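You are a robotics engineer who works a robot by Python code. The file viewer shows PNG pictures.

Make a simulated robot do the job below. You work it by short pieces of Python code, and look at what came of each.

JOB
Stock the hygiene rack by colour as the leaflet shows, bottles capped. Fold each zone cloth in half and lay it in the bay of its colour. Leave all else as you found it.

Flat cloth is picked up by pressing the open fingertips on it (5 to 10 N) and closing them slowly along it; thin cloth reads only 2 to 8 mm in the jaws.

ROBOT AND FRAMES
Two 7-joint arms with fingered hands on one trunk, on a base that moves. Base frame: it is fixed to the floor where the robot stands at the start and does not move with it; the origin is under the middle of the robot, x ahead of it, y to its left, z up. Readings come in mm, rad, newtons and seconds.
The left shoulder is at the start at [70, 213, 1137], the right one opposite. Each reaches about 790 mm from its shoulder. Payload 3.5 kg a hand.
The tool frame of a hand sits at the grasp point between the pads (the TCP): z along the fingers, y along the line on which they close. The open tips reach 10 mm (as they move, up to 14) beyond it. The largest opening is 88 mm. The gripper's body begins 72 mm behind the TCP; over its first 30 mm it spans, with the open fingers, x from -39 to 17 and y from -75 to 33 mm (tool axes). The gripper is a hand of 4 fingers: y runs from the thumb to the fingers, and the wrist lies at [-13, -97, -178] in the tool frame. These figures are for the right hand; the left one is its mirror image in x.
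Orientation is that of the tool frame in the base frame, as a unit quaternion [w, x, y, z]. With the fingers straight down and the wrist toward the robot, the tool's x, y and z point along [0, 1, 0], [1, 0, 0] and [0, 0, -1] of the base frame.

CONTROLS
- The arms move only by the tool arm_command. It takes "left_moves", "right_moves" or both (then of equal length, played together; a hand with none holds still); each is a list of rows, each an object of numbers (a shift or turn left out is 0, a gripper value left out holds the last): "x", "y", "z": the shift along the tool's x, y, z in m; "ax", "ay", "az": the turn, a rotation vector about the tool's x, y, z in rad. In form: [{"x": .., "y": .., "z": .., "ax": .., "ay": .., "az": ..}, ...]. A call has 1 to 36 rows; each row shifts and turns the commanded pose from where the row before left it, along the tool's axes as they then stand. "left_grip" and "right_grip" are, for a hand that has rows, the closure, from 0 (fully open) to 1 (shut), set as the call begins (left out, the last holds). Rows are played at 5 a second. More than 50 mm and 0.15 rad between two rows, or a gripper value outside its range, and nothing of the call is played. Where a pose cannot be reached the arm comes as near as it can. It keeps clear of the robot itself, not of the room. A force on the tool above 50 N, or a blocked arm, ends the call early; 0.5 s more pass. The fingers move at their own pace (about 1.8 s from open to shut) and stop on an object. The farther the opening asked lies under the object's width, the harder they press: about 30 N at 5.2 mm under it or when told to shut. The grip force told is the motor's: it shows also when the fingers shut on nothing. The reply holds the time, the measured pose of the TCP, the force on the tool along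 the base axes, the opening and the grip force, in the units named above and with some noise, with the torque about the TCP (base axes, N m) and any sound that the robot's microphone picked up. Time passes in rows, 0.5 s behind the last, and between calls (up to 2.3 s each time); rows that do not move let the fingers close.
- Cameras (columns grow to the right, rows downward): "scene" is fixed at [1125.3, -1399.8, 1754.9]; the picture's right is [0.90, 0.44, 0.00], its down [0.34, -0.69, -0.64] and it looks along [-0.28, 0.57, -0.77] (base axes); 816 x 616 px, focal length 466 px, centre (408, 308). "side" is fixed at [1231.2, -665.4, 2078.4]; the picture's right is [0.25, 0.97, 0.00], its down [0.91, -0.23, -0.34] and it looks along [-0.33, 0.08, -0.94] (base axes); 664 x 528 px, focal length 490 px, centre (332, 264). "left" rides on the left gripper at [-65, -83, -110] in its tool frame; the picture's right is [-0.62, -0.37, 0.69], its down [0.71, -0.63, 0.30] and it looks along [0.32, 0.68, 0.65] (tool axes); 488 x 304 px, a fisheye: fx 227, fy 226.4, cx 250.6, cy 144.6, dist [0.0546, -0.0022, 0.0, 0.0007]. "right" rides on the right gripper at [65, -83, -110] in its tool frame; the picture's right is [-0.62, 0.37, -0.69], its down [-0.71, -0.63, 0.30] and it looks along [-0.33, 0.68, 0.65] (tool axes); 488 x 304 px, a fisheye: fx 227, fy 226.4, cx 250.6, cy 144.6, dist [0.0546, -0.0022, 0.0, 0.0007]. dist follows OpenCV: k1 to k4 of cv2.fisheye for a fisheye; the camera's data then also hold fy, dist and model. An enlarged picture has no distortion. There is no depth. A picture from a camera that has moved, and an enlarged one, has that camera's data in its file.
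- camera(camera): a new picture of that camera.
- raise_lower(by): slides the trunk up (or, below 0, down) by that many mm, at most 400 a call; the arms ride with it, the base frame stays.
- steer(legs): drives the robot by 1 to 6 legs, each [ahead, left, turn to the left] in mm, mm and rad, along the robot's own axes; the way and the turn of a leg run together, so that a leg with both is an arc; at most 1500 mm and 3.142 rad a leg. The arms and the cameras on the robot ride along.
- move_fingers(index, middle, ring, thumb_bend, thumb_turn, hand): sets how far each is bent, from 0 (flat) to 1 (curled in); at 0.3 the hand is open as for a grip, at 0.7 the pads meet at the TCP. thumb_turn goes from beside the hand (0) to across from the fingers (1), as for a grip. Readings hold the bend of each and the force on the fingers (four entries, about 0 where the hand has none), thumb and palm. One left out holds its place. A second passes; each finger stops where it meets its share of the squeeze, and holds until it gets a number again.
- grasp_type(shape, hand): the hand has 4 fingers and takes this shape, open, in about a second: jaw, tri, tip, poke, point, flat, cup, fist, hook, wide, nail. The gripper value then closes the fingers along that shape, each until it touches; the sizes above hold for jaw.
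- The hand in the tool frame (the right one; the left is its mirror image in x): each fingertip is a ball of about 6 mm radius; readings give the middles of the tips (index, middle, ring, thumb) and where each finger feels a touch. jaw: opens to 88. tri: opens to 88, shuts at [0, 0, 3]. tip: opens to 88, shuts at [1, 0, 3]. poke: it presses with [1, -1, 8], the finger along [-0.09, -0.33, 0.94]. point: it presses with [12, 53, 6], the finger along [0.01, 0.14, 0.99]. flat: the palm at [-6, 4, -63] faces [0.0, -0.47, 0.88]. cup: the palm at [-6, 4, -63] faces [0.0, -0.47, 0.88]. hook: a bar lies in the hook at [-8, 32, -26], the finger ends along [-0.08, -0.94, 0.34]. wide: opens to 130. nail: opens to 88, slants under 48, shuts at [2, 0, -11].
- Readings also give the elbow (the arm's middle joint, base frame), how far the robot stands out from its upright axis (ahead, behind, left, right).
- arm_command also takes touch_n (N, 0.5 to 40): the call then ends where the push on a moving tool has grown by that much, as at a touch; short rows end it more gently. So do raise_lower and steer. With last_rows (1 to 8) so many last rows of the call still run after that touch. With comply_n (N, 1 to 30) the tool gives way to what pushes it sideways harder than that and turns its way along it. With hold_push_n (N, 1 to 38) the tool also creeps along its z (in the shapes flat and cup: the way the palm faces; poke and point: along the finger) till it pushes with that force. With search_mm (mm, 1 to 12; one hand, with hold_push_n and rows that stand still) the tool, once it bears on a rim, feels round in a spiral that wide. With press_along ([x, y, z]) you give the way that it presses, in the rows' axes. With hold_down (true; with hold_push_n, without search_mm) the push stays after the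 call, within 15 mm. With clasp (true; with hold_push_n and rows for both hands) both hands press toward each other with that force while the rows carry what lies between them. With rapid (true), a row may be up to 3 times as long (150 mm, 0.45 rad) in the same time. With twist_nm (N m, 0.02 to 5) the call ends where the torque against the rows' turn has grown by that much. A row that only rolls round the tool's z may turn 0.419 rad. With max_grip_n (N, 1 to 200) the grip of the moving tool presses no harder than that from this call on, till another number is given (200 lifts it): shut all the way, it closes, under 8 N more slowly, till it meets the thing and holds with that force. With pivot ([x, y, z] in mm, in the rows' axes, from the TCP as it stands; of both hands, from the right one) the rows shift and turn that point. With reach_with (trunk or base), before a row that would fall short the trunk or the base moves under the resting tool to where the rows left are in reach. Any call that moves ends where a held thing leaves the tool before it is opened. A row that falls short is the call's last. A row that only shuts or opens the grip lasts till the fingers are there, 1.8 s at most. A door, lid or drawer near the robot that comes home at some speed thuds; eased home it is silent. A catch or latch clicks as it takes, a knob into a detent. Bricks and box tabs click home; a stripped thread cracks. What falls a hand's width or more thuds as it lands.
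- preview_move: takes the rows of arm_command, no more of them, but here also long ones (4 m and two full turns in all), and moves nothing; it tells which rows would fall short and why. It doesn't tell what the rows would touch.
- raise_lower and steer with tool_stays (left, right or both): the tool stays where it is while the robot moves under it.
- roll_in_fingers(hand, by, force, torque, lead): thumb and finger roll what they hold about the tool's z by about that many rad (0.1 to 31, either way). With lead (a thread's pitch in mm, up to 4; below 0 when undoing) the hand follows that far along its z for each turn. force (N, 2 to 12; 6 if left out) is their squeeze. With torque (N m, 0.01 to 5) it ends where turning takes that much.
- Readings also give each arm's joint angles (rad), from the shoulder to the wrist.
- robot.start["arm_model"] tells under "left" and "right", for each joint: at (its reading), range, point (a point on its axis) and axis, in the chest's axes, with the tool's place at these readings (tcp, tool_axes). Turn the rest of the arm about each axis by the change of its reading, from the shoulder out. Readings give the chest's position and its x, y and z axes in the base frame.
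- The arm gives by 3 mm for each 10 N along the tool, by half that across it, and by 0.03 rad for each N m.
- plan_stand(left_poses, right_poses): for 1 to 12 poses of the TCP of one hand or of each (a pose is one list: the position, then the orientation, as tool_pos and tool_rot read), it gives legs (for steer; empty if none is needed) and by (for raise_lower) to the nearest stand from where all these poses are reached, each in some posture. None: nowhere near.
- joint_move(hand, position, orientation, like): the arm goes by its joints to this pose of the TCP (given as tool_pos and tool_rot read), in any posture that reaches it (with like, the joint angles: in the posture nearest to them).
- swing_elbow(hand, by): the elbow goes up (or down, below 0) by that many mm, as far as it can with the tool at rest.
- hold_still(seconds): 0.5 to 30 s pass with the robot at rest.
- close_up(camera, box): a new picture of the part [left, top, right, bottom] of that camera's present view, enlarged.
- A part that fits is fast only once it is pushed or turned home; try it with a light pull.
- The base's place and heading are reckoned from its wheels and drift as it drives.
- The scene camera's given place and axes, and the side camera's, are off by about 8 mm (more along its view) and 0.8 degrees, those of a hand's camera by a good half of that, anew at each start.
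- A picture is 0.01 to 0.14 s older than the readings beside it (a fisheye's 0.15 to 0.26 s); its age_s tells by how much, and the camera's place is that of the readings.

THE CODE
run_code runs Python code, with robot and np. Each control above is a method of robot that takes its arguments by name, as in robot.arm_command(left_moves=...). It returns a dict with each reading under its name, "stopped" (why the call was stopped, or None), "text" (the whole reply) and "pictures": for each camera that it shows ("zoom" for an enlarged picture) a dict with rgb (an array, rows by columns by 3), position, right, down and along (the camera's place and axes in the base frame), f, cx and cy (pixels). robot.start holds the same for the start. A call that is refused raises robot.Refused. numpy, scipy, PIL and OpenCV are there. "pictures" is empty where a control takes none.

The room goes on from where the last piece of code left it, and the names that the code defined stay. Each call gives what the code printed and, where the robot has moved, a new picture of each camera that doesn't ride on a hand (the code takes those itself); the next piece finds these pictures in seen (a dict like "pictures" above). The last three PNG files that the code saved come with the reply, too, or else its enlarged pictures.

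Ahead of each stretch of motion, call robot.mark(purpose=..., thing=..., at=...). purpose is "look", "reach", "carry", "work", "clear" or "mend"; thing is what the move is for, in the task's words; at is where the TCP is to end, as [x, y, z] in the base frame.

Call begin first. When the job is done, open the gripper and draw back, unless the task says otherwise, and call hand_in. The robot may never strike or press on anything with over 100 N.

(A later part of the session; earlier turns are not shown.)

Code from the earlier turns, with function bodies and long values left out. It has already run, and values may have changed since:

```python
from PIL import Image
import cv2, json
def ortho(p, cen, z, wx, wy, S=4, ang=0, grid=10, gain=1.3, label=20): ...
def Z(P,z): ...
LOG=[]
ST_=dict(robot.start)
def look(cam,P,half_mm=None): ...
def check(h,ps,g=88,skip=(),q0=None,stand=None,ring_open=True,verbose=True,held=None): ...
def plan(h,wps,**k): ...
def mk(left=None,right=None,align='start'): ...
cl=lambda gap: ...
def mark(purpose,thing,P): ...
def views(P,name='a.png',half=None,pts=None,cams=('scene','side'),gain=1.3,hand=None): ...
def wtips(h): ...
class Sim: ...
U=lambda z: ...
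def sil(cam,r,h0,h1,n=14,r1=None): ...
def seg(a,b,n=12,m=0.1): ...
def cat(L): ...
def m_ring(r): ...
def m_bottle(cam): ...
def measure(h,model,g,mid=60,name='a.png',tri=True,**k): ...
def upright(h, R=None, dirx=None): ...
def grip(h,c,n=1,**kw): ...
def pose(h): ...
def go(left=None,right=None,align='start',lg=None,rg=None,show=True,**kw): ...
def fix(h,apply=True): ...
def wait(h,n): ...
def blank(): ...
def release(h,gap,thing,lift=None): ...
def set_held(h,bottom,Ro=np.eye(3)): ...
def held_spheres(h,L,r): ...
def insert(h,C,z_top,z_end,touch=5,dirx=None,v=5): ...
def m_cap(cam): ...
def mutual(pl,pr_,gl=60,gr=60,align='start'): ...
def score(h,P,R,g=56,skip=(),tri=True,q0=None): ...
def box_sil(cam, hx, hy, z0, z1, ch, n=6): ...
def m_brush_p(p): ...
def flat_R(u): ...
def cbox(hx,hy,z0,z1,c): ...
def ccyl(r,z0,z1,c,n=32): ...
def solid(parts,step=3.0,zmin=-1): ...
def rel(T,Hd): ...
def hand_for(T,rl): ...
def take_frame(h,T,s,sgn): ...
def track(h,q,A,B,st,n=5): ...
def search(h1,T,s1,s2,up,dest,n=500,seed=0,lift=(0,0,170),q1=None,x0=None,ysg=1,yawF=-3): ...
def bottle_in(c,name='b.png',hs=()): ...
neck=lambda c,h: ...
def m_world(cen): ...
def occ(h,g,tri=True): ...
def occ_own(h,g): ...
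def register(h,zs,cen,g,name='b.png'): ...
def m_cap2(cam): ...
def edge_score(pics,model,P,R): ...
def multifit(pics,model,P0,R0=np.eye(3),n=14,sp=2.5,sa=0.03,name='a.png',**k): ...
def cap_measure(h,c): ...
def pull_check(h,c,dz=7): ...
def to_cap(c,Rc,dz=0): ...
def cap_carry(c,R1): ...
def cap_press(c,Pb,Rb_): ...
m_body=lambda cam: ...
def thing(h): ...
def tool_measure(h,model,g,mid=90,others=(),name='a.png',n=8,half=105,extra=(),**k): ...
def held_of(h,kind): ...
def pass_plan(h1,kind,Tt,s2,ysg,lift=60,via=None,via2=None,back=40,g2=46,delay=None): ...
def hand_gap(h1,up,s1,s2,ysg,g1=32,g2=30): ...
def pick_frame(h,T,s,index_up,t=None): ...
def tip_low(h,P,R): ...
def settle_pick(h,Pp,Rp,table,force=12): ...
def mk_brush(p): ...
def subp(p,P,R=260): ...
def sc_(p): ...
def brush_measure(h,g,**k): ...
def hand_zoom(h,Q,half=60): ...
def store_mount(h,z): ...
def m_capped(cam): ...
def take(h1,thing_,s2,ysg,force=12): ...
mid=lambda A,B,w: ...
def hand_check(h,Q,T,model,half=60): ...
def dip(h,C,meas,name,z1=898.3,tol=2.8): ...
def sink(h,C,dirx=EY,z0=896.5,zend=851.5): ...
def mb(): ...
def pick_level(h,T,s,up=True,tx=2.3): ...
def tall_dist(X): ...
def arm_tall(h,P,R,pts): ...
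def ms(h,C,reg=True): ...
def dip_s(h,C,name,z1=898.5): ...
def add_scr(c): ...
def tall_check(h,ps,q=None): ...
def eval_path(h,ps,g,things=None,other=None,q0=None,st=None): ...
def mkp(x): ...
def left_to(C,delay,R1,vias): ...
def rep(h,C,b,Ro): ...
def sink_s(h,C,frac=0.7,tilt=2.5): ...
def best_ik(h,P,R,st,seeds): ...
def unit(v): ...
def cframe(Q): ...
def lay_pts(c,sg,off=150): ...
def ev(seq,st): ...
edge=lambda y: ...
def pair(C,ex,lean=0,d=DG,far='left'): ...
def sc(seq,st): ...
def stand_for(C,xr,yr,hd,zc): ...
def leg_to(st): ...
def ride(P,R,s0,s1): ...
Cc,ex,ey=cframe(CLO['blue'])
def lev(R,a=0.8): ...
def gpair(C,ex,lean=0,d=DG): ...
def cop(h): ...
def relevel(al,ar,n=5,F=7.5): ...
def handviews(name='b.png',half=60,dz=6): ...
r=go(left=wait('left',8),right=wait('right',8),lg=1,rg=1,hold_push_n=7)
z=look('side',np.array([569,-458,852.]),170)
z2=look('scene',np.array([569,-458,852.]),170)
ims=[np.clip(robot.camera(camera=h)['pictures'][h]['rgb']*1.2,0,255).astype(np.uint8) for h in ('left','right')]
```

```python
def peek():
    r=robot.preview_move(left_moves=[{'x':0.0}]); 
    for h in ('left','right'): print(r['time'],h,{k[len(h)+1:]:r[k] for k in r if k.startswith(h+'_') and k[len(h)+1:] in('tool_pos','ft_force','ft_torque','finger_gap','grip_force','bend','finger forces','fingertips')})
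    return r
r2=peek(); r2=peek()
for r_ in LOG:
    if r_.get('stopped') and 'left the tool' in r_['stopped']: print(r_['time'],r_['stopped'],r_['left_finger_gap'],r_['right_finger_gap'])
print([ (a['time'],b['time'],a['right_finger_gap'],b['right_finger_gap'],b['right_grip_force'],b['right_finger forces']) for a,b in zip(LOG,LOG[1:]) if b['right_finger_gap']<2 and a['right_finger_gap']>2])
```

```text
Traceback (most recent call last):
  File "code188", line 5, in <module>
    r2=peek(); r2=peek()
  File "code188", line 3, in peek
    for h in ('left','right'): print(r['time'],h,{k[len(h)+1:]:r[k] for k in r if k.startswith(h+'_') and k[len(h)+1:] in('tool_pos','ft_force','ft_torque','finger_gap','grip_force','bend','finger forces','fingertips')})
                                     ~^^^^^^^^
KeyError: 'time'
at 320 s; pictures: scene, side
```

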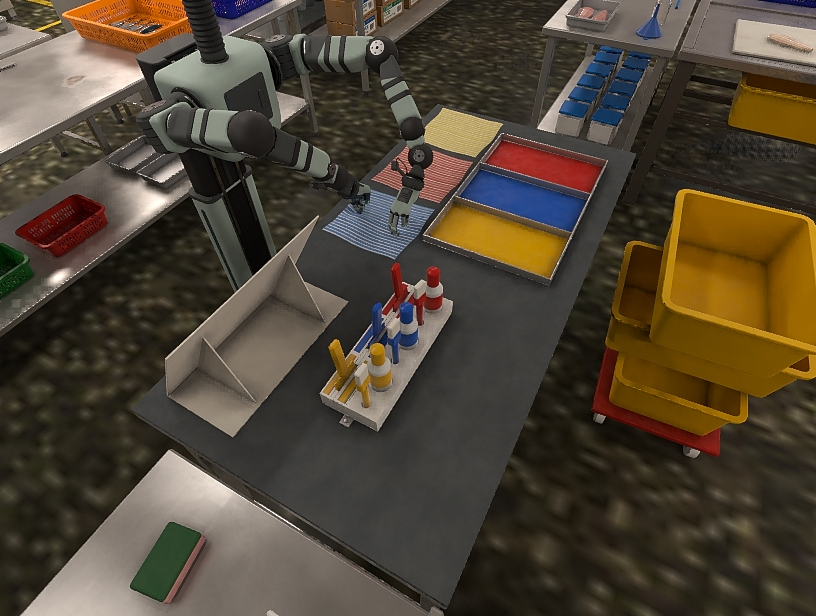

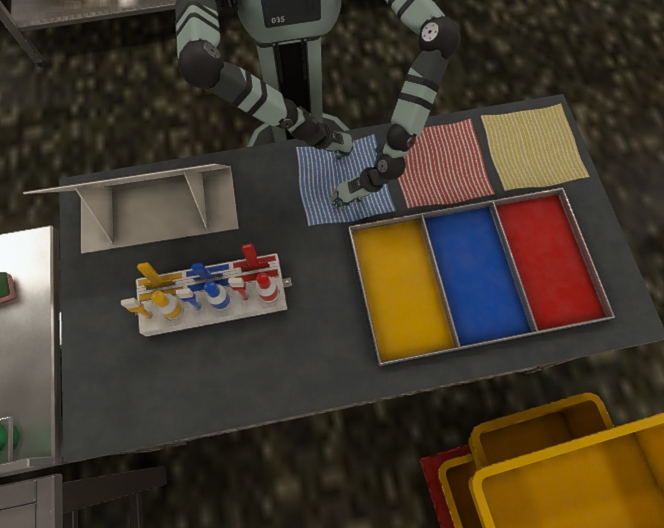

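```python
r2=robot.camera(camera='left'); print([k for k in r2]); print(r2['text'][:900])
for r_ in LOG:
    if r_.get('stopped') and 'left the tool' in r_['stopped']: print(r_['time'],r_['stopped'],r_['left_finger_gap'],r_['right_finger_gap'])
print([ (a['time'],b['time'],a['right_finger_gap'],b['right_finger_gap'],b['right_grip_force'],b['right_finger forces']) for a,b in zip(LOG,LOG[1:]) if b['right_finger_gap']<2 and a['right_finger_gap']>2])
```

```text
['stopped', 'text', 'taken', 'pictures']
taken
104.3 stopped in row 8 (right hand): the held thing left the tool; the commanded pose is now the measured one 45.8 0.3
184.9 stopped in row 7 (left hand): the held thing left the tool; the commanded pose is now the measured one 5.5 39.2
228.0 stopped in row 6 (right hand): the held thing left the tool; the commanded pose is now the measured one 46.6 0.0
312.4 stopped in row 1 (right hand): the held thing left the tool; the commanded pose is now the measured one 45.9 0.1
[(102.3, 104.3, 10.5, 0.3, 9.2, [0.0, 0.0, 0.0, 0.0, 0.0, 0.1]), (226.5, 228.0, 18.9, 0.0, 0.5, [0.0, 0.0, 0.0, 0.0, 0.1, 0.0]), (307.4, 312.4, 45.7, 0.1, 0.1, [0.0, 0.0, 0.1, 0.1, 0.0, 0.1])]
at 322 s; pictures: none, as the robot has not moved
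```

```python
DG=106.
LEV={'left':-0.3,'right':-0.1}
Ce=Cc+ex*3.0   # the edges bulge 3 mm outward at their middles
G=gpair(Z(Ce-1.0*ey,874),ex,d=DG)
ps={h:plan(h,[(pose(h)[0]+U(11),pose(h)[1],11),(G[h][0],G[h][1],9)],w=1) for h in G}
for h in ps: ps[h]+=ps[h][-1:]*2
for h in ps: check(h,ps[h],g=66,ring_open=False,skip=('table',))
mark('mend','blue cloth',Z(G['left'][0],862))
r=go(**ps,lg=cl(66),rg=cl(66),max_grip_n=200)
def cloth_pics(C,w=310,z=852,name='b.png',S=2.6):
    a=look('side',Z(C,z),w*0.55); b=look('scene',Z(C,z),w*0.55)
    Image.fromarray(np.hstack([ortho(a,C[:2],z,w,w,S=S),ortho(b,C[:2],z,w,w,S=S)])).save(name); return a,b
cloth_pics(Cc); handviews('v.png',half=85,dz=18)
```

```text
left 8 rows; ik err 0.0 arm-stand 337 lim 0.69 {} q end [1.7, 0.29, 0.78, 1.09, 0.24, -0.76, -1.85]
right 8 rows; ik err 0.1 arm-stand 131 lim 0.50 {} q end [1.9, 0.1, 0.78, 1.94, 0.12, 0.05, -1.4]
t 323.6 stopped: None {}
   left at [ 678.5 -468.2  873.1] off [ 1.8 -0.  -2.5] 0.09 deg F [-1.2, -0.3, -0.4] gap 65.4 ff [0.1, 0.0, 0.0, 0.0, 0.0, 0.0] elbow [ 482.7 -247.  1210.2] q [1.71, 0.295, 0.775, 1.105, 0.22, -0.747, -1.845]
   right at [ 467.2 -452.2  870.5] off [ 0.6 -1.5 -3.5] 0.11 deg F [-0.5, 0.5, -0.4] gap 66.8 ff [0.0, 0.1, 0.0, 0.0, 0.0, 0.1] elbow [ 445.2 -748.9 1268.9] q [1.901, 0.099, 0.773, 1.948, 0.117, 0.061, -1.396]
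at 324 s; pictures: scene, side, b.png, v.png
```

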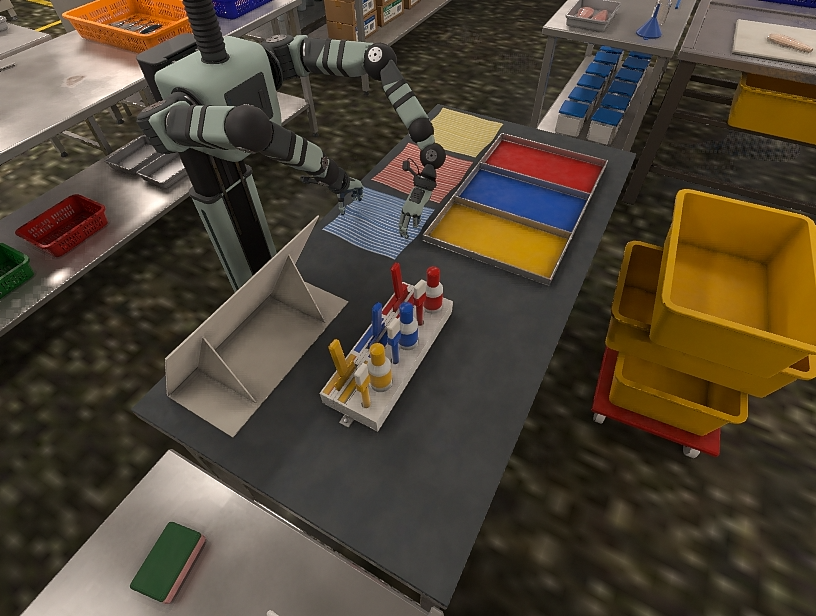

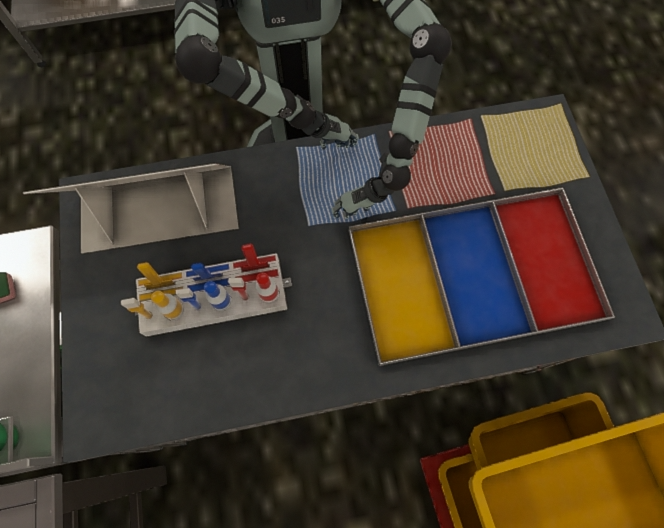

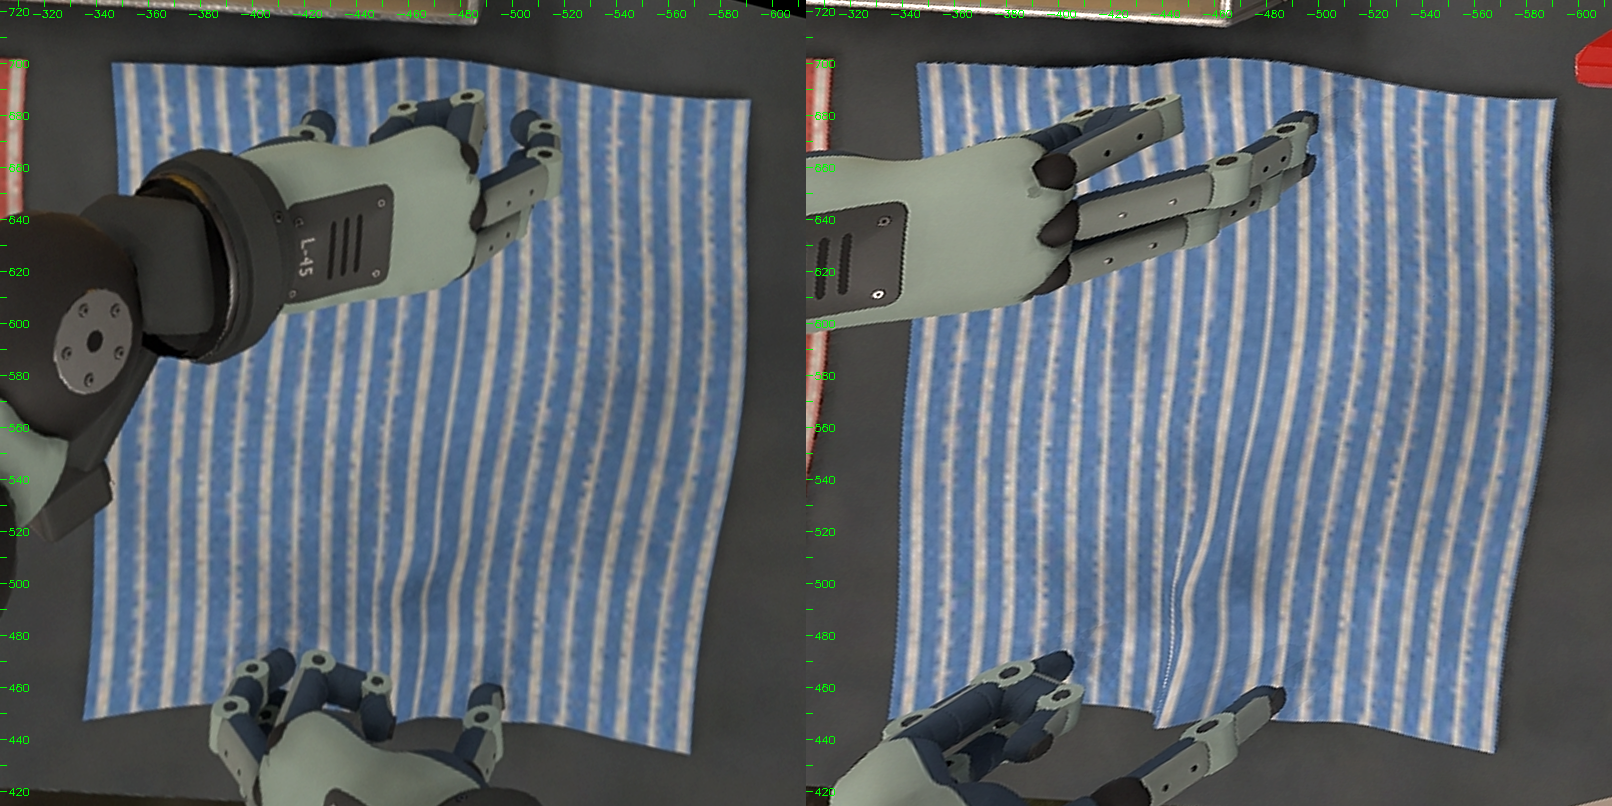

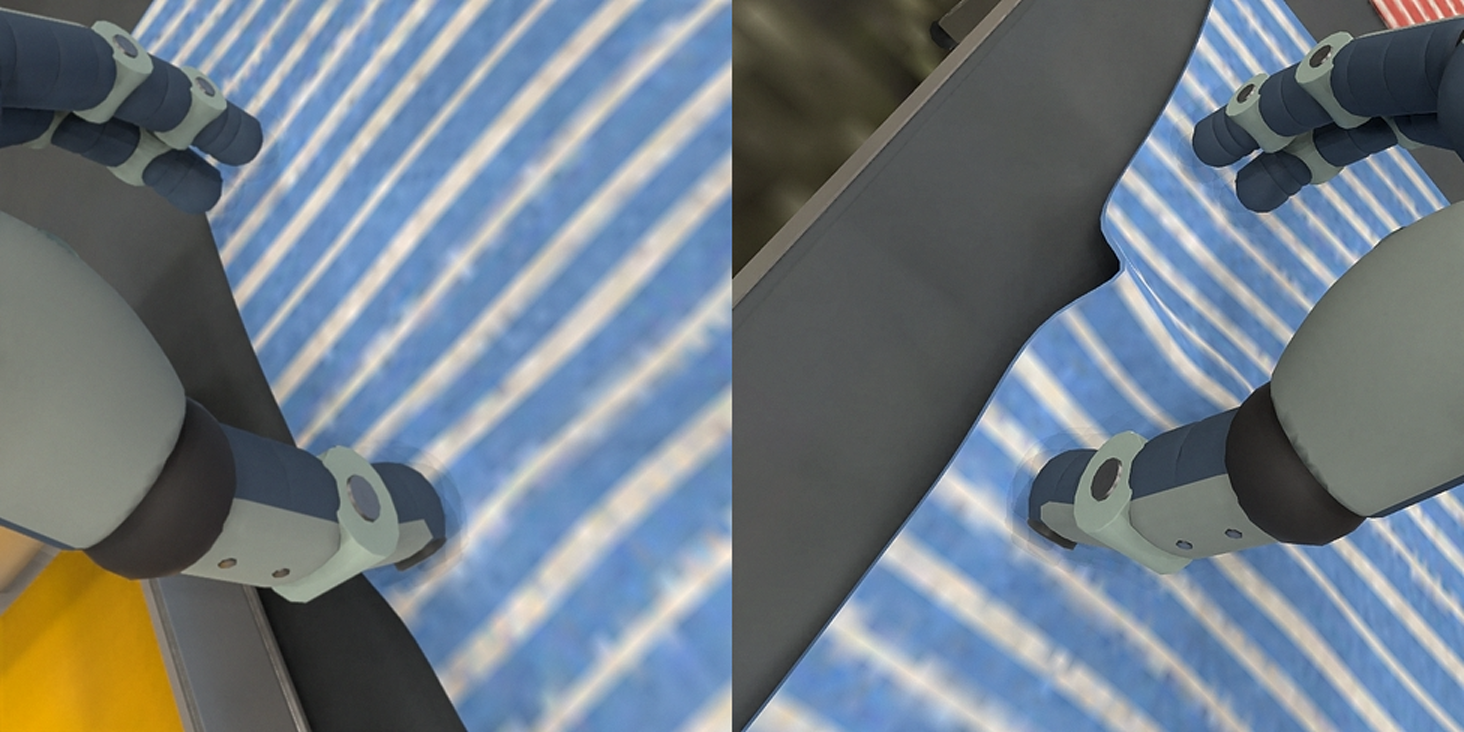

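```python
G=gpair(Z(Ce-1.5*ey,868),ex,d=DG)
ps={h:[(Z(G[h][0],pose(h)[0][2]-dz),G[h][1])]*8 for h,dz in (('left',3.0),('right',0.5))}
mark('reach','blue cloth',Z(G['left'][0],862))
r=go(**ps,hold_push_n=7)
def cst():
    for h in ('left','right'): print(h,'meanF',ST_.get(h+'_mean force'),'T',ST_[h+'_ft_torque'],'cop',cop(h),'tips',np.array(ST_[h+'_fingertips'])[[0,1,3]].tolist(),'grip',ST_[h+'_grip_force'])
cst(); handviews('v.png',half=75,dz=5)
```

```text
t 325.7 stopped: None {}
   left at [ 679.  -468.9  860.8] off [ 1.1 -0.3 -9.3] 0.44 deg F [-1.5, 0.6, 5.9] gap 64.8 ff [0.0, 0.0, 0.1, 0.0, 0.0, 0.0] elbow [ 480.6 -250.7 1201.4] q [1.679, 0.283, 0.768, 1.075, 0.201, -0.747, -1.852]
   right at [ 466.1 -450.9  860.4] off [-0.4  0.3 -9.6] 0.18 deg F [0.4, 0.2, 8.6] gap 65.0 ff [0.0, 0.1, 0.0, 0.0, 0.0, 0.0] elbow [ 448.6 -742.9 1258.5] q [1.871, 0.089, 0.761, 1.925, 0.103, 0.072, -1.41]
left meanF [-0.58, 0.18, 4.84] T [0.02, 0.0, -0.05] cop -4.1 tips [[-7.2, 38.8, 2.0], [7.6, 39.8, 3.0], [-0.3, -40.0, 2.1]] grip 0.1
right meanF [0.18, -0.14, 5.08] T [-0.01, 0.0, -0.03] cop -2.0 tips [[6.4, 39.2, 2.3], [-7.0, 39.9, 3.3], [-0.2, -39.5, 2.5]] grip 0.0
at 326 s; pictures: scene, side, v.png
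```

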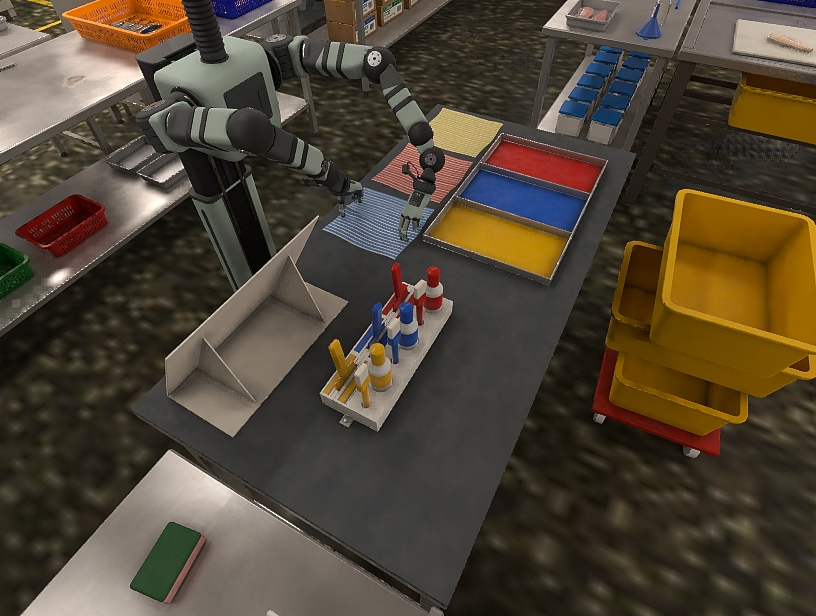

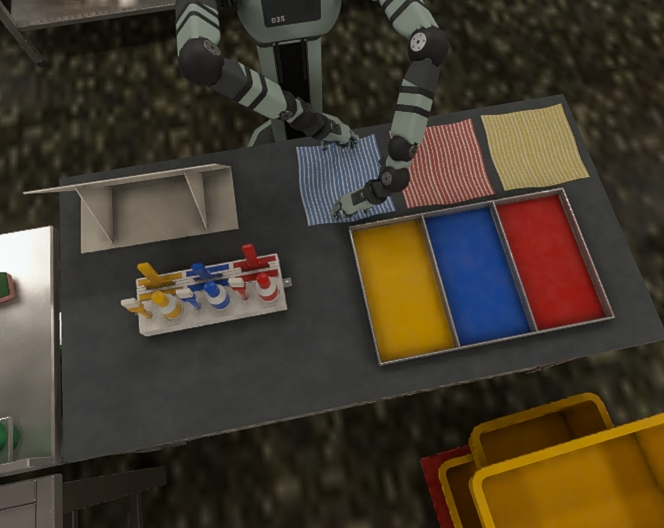

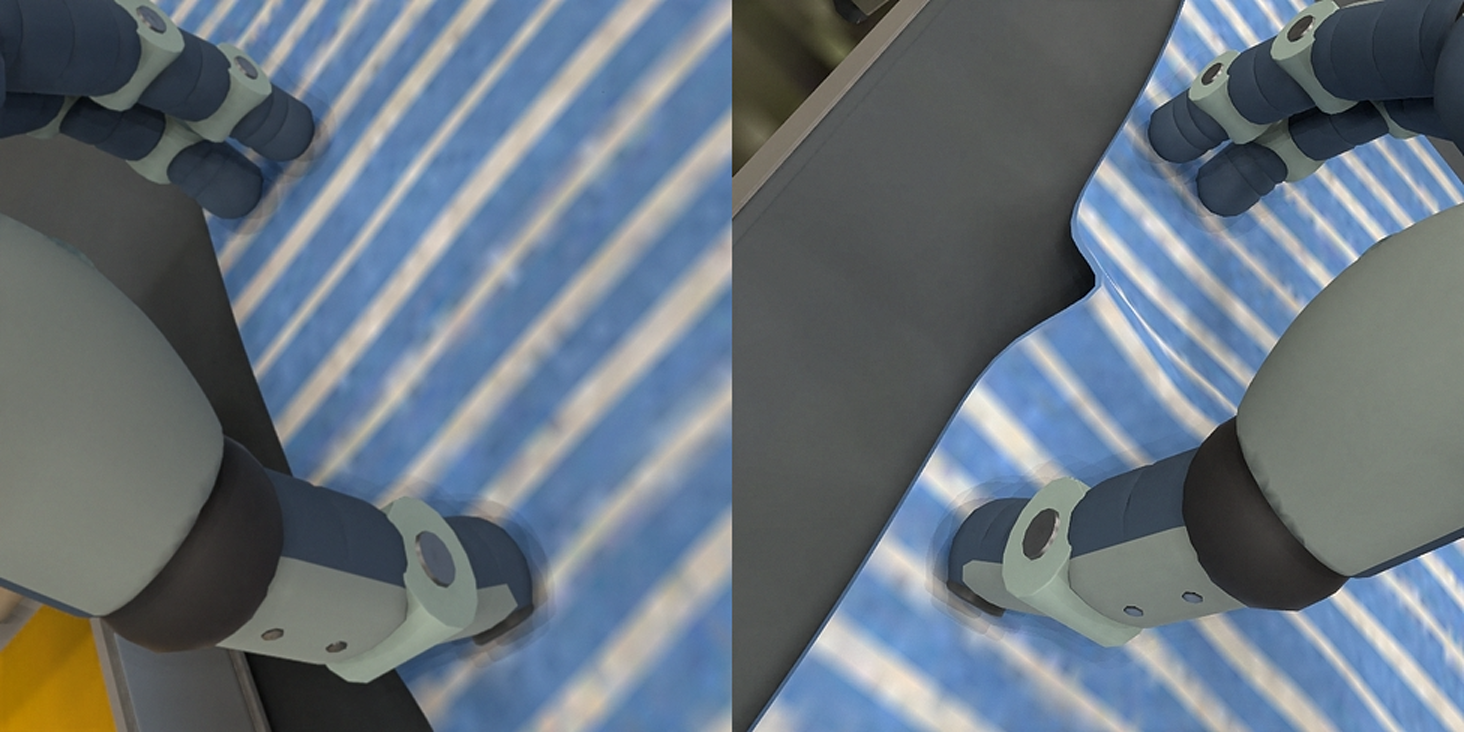

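```python
def shut_to(g,n=2,F=7,hs=('left','right')):
    kw={h:wait(h,n) for h in hs}; kw.update({h[0]+'g':cl(g) for h in hs})
    r=go(**kw,hold_push_n=F); cst(); return r
mark('work','blue cloth',pose('left')[0]); r=shut_to(40)
handviews('v.png',half=75,dz=0); views(Z(Cc,870),'a.png',150)
```

```text
t 326.6 stopped: None {}
   left at [ 678.2 -469.6  858.8] off [-0.8 -0.7 -2. ] 0.14 deg F [0.0, -2.4, 3.2] gap 31.6 ff [0.0, 0.0, 0.0, 0.1, 0.0, 0.0] elbow [ 485.4 -249.  1198.1] q [1.677, 0.281, 0.768, 1.073, 0.201, -0.745, -1.85]
   right at [ 466.4 -451.3  861.2] off [ 0.2 -0.3  0.8] 0.11 deg F [-0.4, -0.1, 8.5] gap 50.9 ff [0.0, 0.0, 0.1, 0.0, 0.1, 0.0] elbow [ 448.6 -742.9 1258.5] q [1.871, 0.089, 0.761, 1.927, 0.101, 0.072, -1.414]
left meanF [-0.59, 0.2, 6.47] T [-0.07, 0.02, 0.02] cop 10.8 tips [[-5.9, 19.2, 2.7], [7.7, 20.6, -0.2], [-0.4, -9.1, -1.3]] grip 24.7
right meanF [0.02, -0.07, 7.77] T [-0.1, 0.0, 0.05] cop -12.9 tips [[6.9, 28.7, 2.4], [-6.9, 31.5, 2.6], [-0.1, -33.4, 1.6]] grip 30.3
at 328 s; pictures: scene, side, v.png, a.png
```

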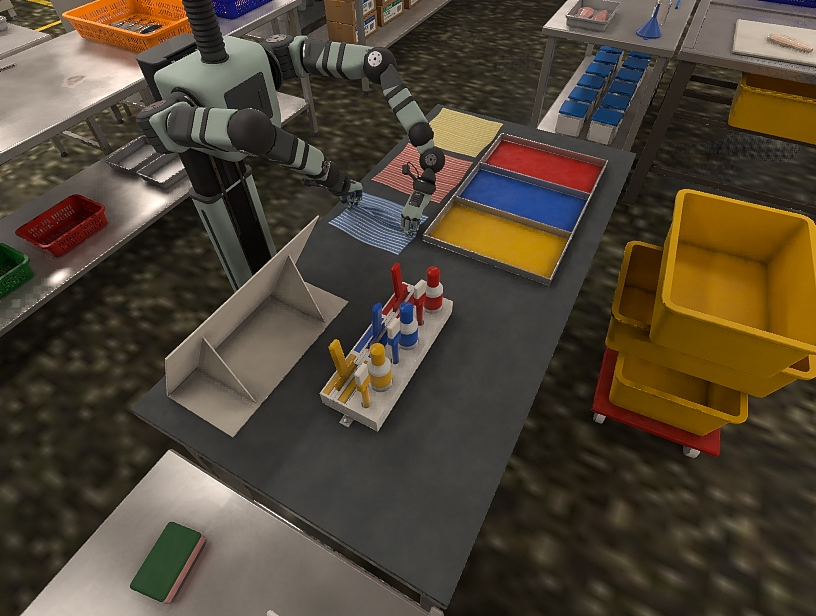

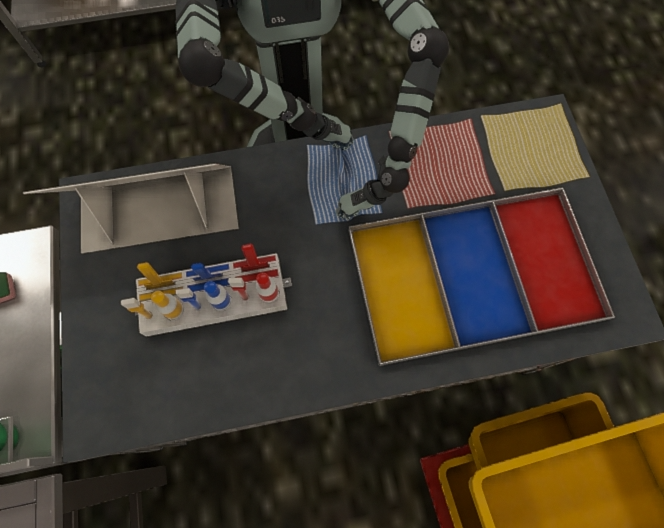

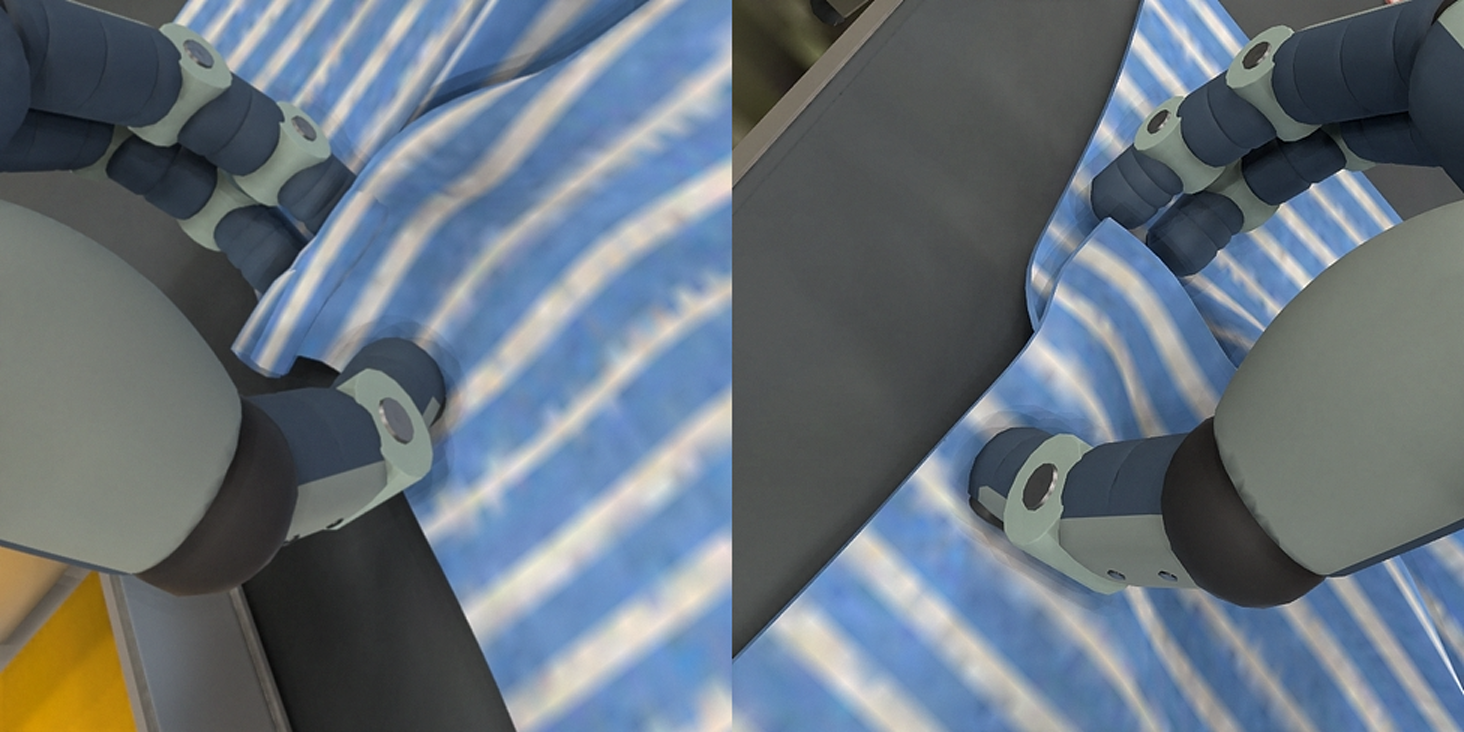

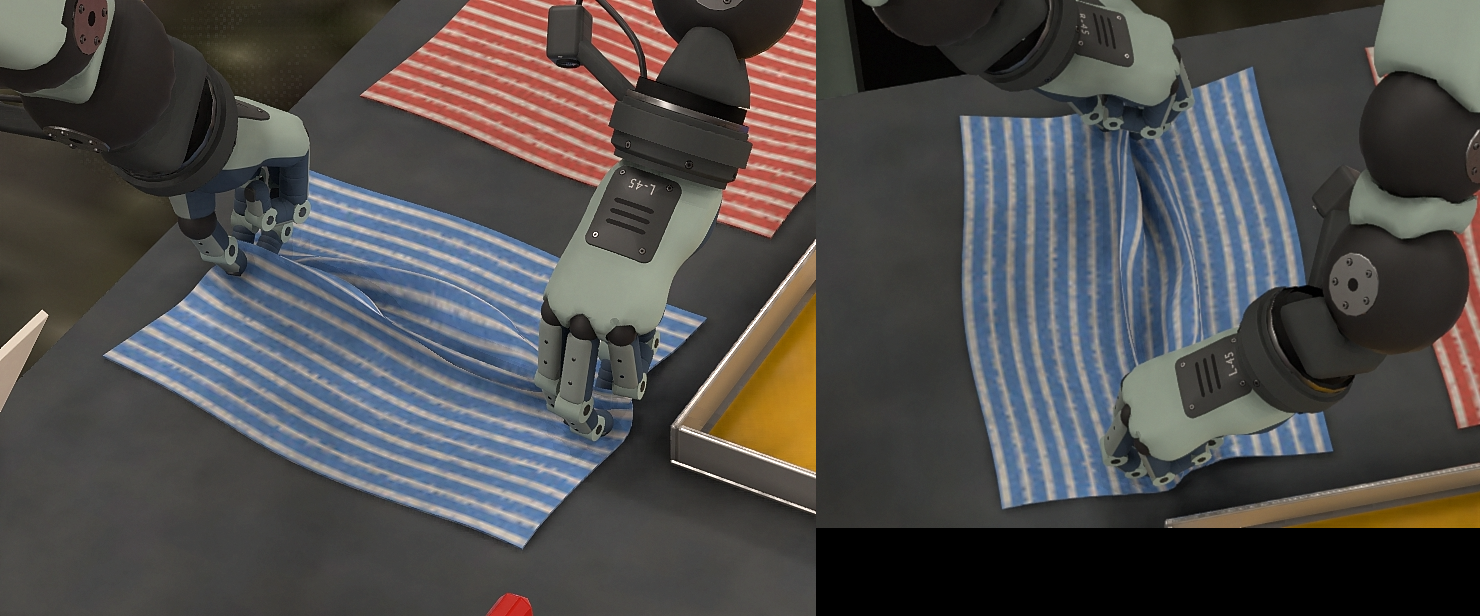

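```python
r=shut_to(0,n=4,F=5)
print(r.get('left_touch'),r.get('right_touch'))
handviews('v.png',half=75,dz=0); views(Z(Cc,870),'a.png',150)
```

```text
t 329.1 stopped: None {}
   left at [ 678.4 -470.7  860.9] off [ 0.2 -1.   2.1] 0.28 deg F [1.1, -2.0, 5.2] gap 6.5 ff [0.1, 0.0, 0.1, 0.0, 0.0, 0.0] elbow [ 481.3 -249.7 1202.3] q [1.679, 0.283, 0.771, 1.077, 0.199, -0.745, -1.848]
   right at [ 466.5 -449.8  861.3] off [0.1 1.5 0.1] 0.17 deg F [0.0, 0.8, 6.5] gap 3.9 ff [0.0, 0.0, 0.0, 0.0, 0.0, 0.1] elbow [ 449.7 -745.7 1257.2] q [1.873, 0.089, 0.761, 1.927, 0.103, 0.07, -1.412]
left meanF [0.32, -2.23, 5.43] T [-0.08, 0.06, 0.02] cop 14.7 tips [[-7.0, 9.3, 3.5], [9.0, 8.9, 2.4], [-0.6, -2.5, -0.7]] grip 30.4
right meanF [-0.25, 0.05, 6.03] T [0.01, 0.0, 0.05] cop 1.7 tips [[7.2, 5.1, 3.4], [-8.3, 6.7, 1.6], [1.7, -1.8, -1.6]] grip 29.5
None None
at 329 s; pictures: scene, side, v.png, a.png
```

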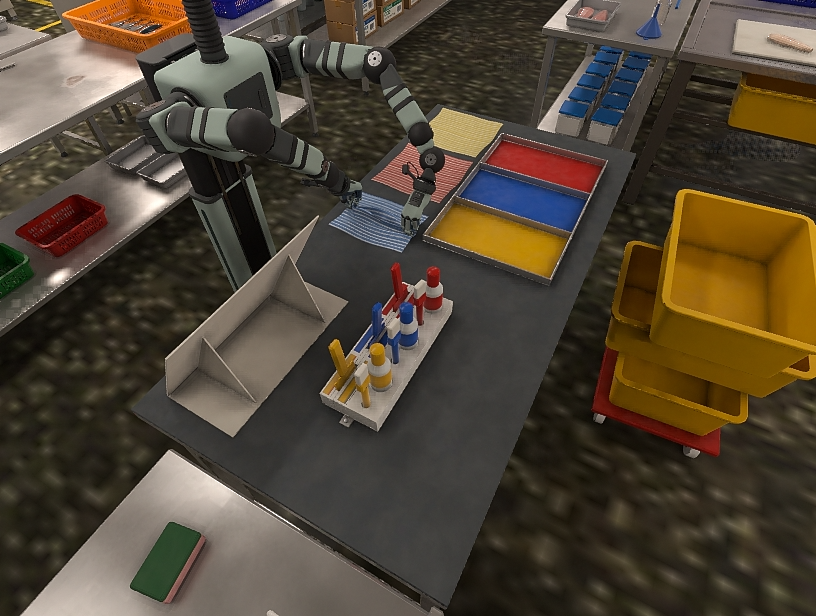

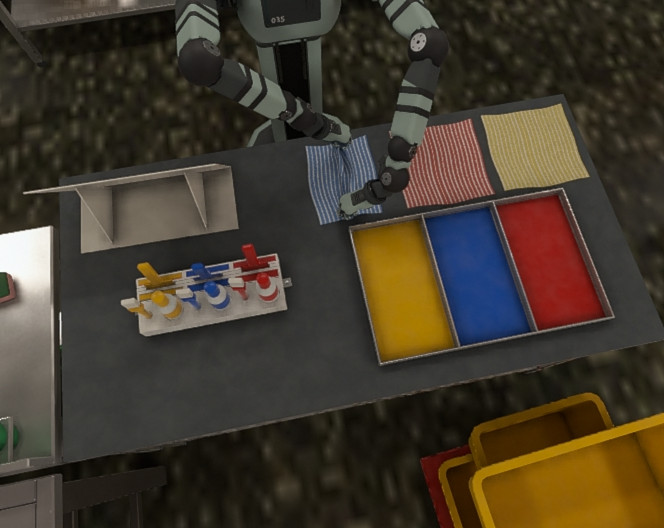

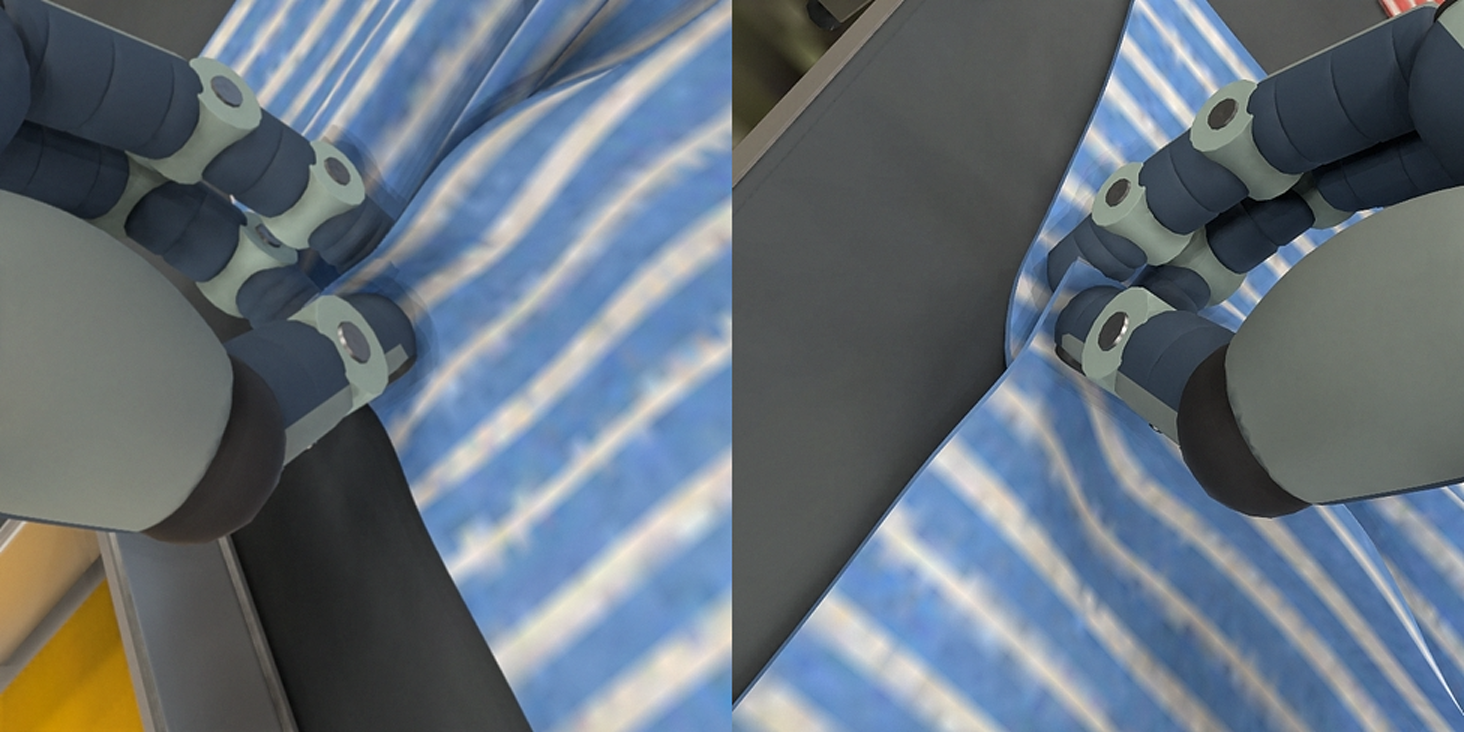

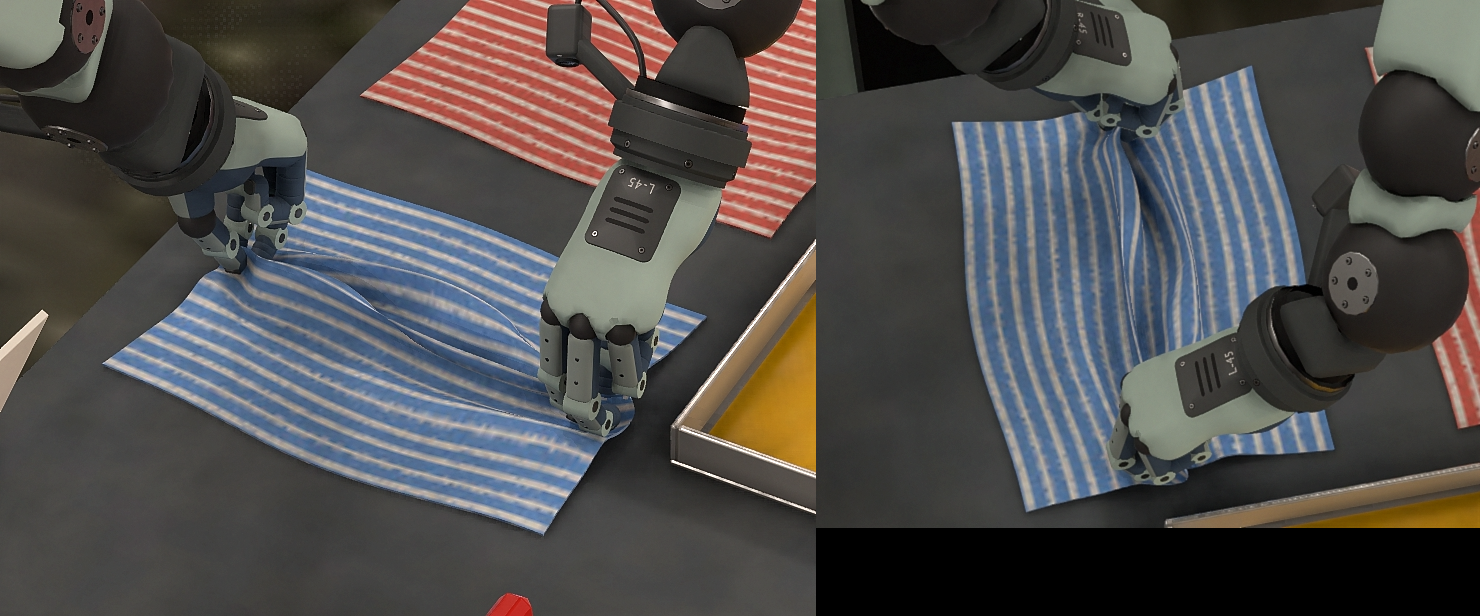

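```python
ps={}
for h,s in (('left',1),('right',-1)):
    P,R=pose(h); ps[h]=plan(h,[(P+U(14),R,6),(P+U(70)+ex*s*1.5,R,12)],w=1.5); ps[h]+=ps[h][-1:]
mark('work','blue cloth',ps['left'][-1][0]); r=go(**ps); cst()
handviews('v.png',half=110,dz=20); views(Z(Cc,890),'a.png',150)
```

```text
t 331.3 stopped: None {}
   left at [ 679.9 -470.1  929.9] off [-0.1  2.1 -2.7] 0.34 deg F [-0.6, 0.7, -0.4] gap 2.0 ff [0.0, 0.0, 0.0, 0.1, 0.1, 0.1] elbow [ 475.6 -240.1 1248.6] q [1.843, 0.318, 0.773, 1.183, 0.244, -0.787, -1.785]
   right at [ 465.1 -449.8  930.4] off [ 0.1 -0.5 -2.5] 0.22 deg F [0.6, 0.1, 0.5] gap 0.0 ff [0.0, 0.0, 0.1, 0.0, 0.0, 0.1] elbow [ 428.9 -758.2 1314. ] q [2.063, 0.134, 0.838, 2.028, 0.157, -0.012, -1.286]
left meanF [0.32, -2.23, 5.43] T [-0.02, -0.01, 0.06] cop 3.7 tips [[-8.5, 7.9, 3.8], [8.2, 7.4, 3.4], [-2.1, -3.9, 1.6]] grip 30.0
right meanF [-0.25, 0.05, 6.03] T [0.03, 0.04, -0.01] cop 5.0 tips [[8.6, 5.0, 4.0], [-7.3, 5.9, 3.0], [2.4, -2.2, 1.0]] grip 30.2
at 331 s; pictures: scene, side, v.png, a.png
```

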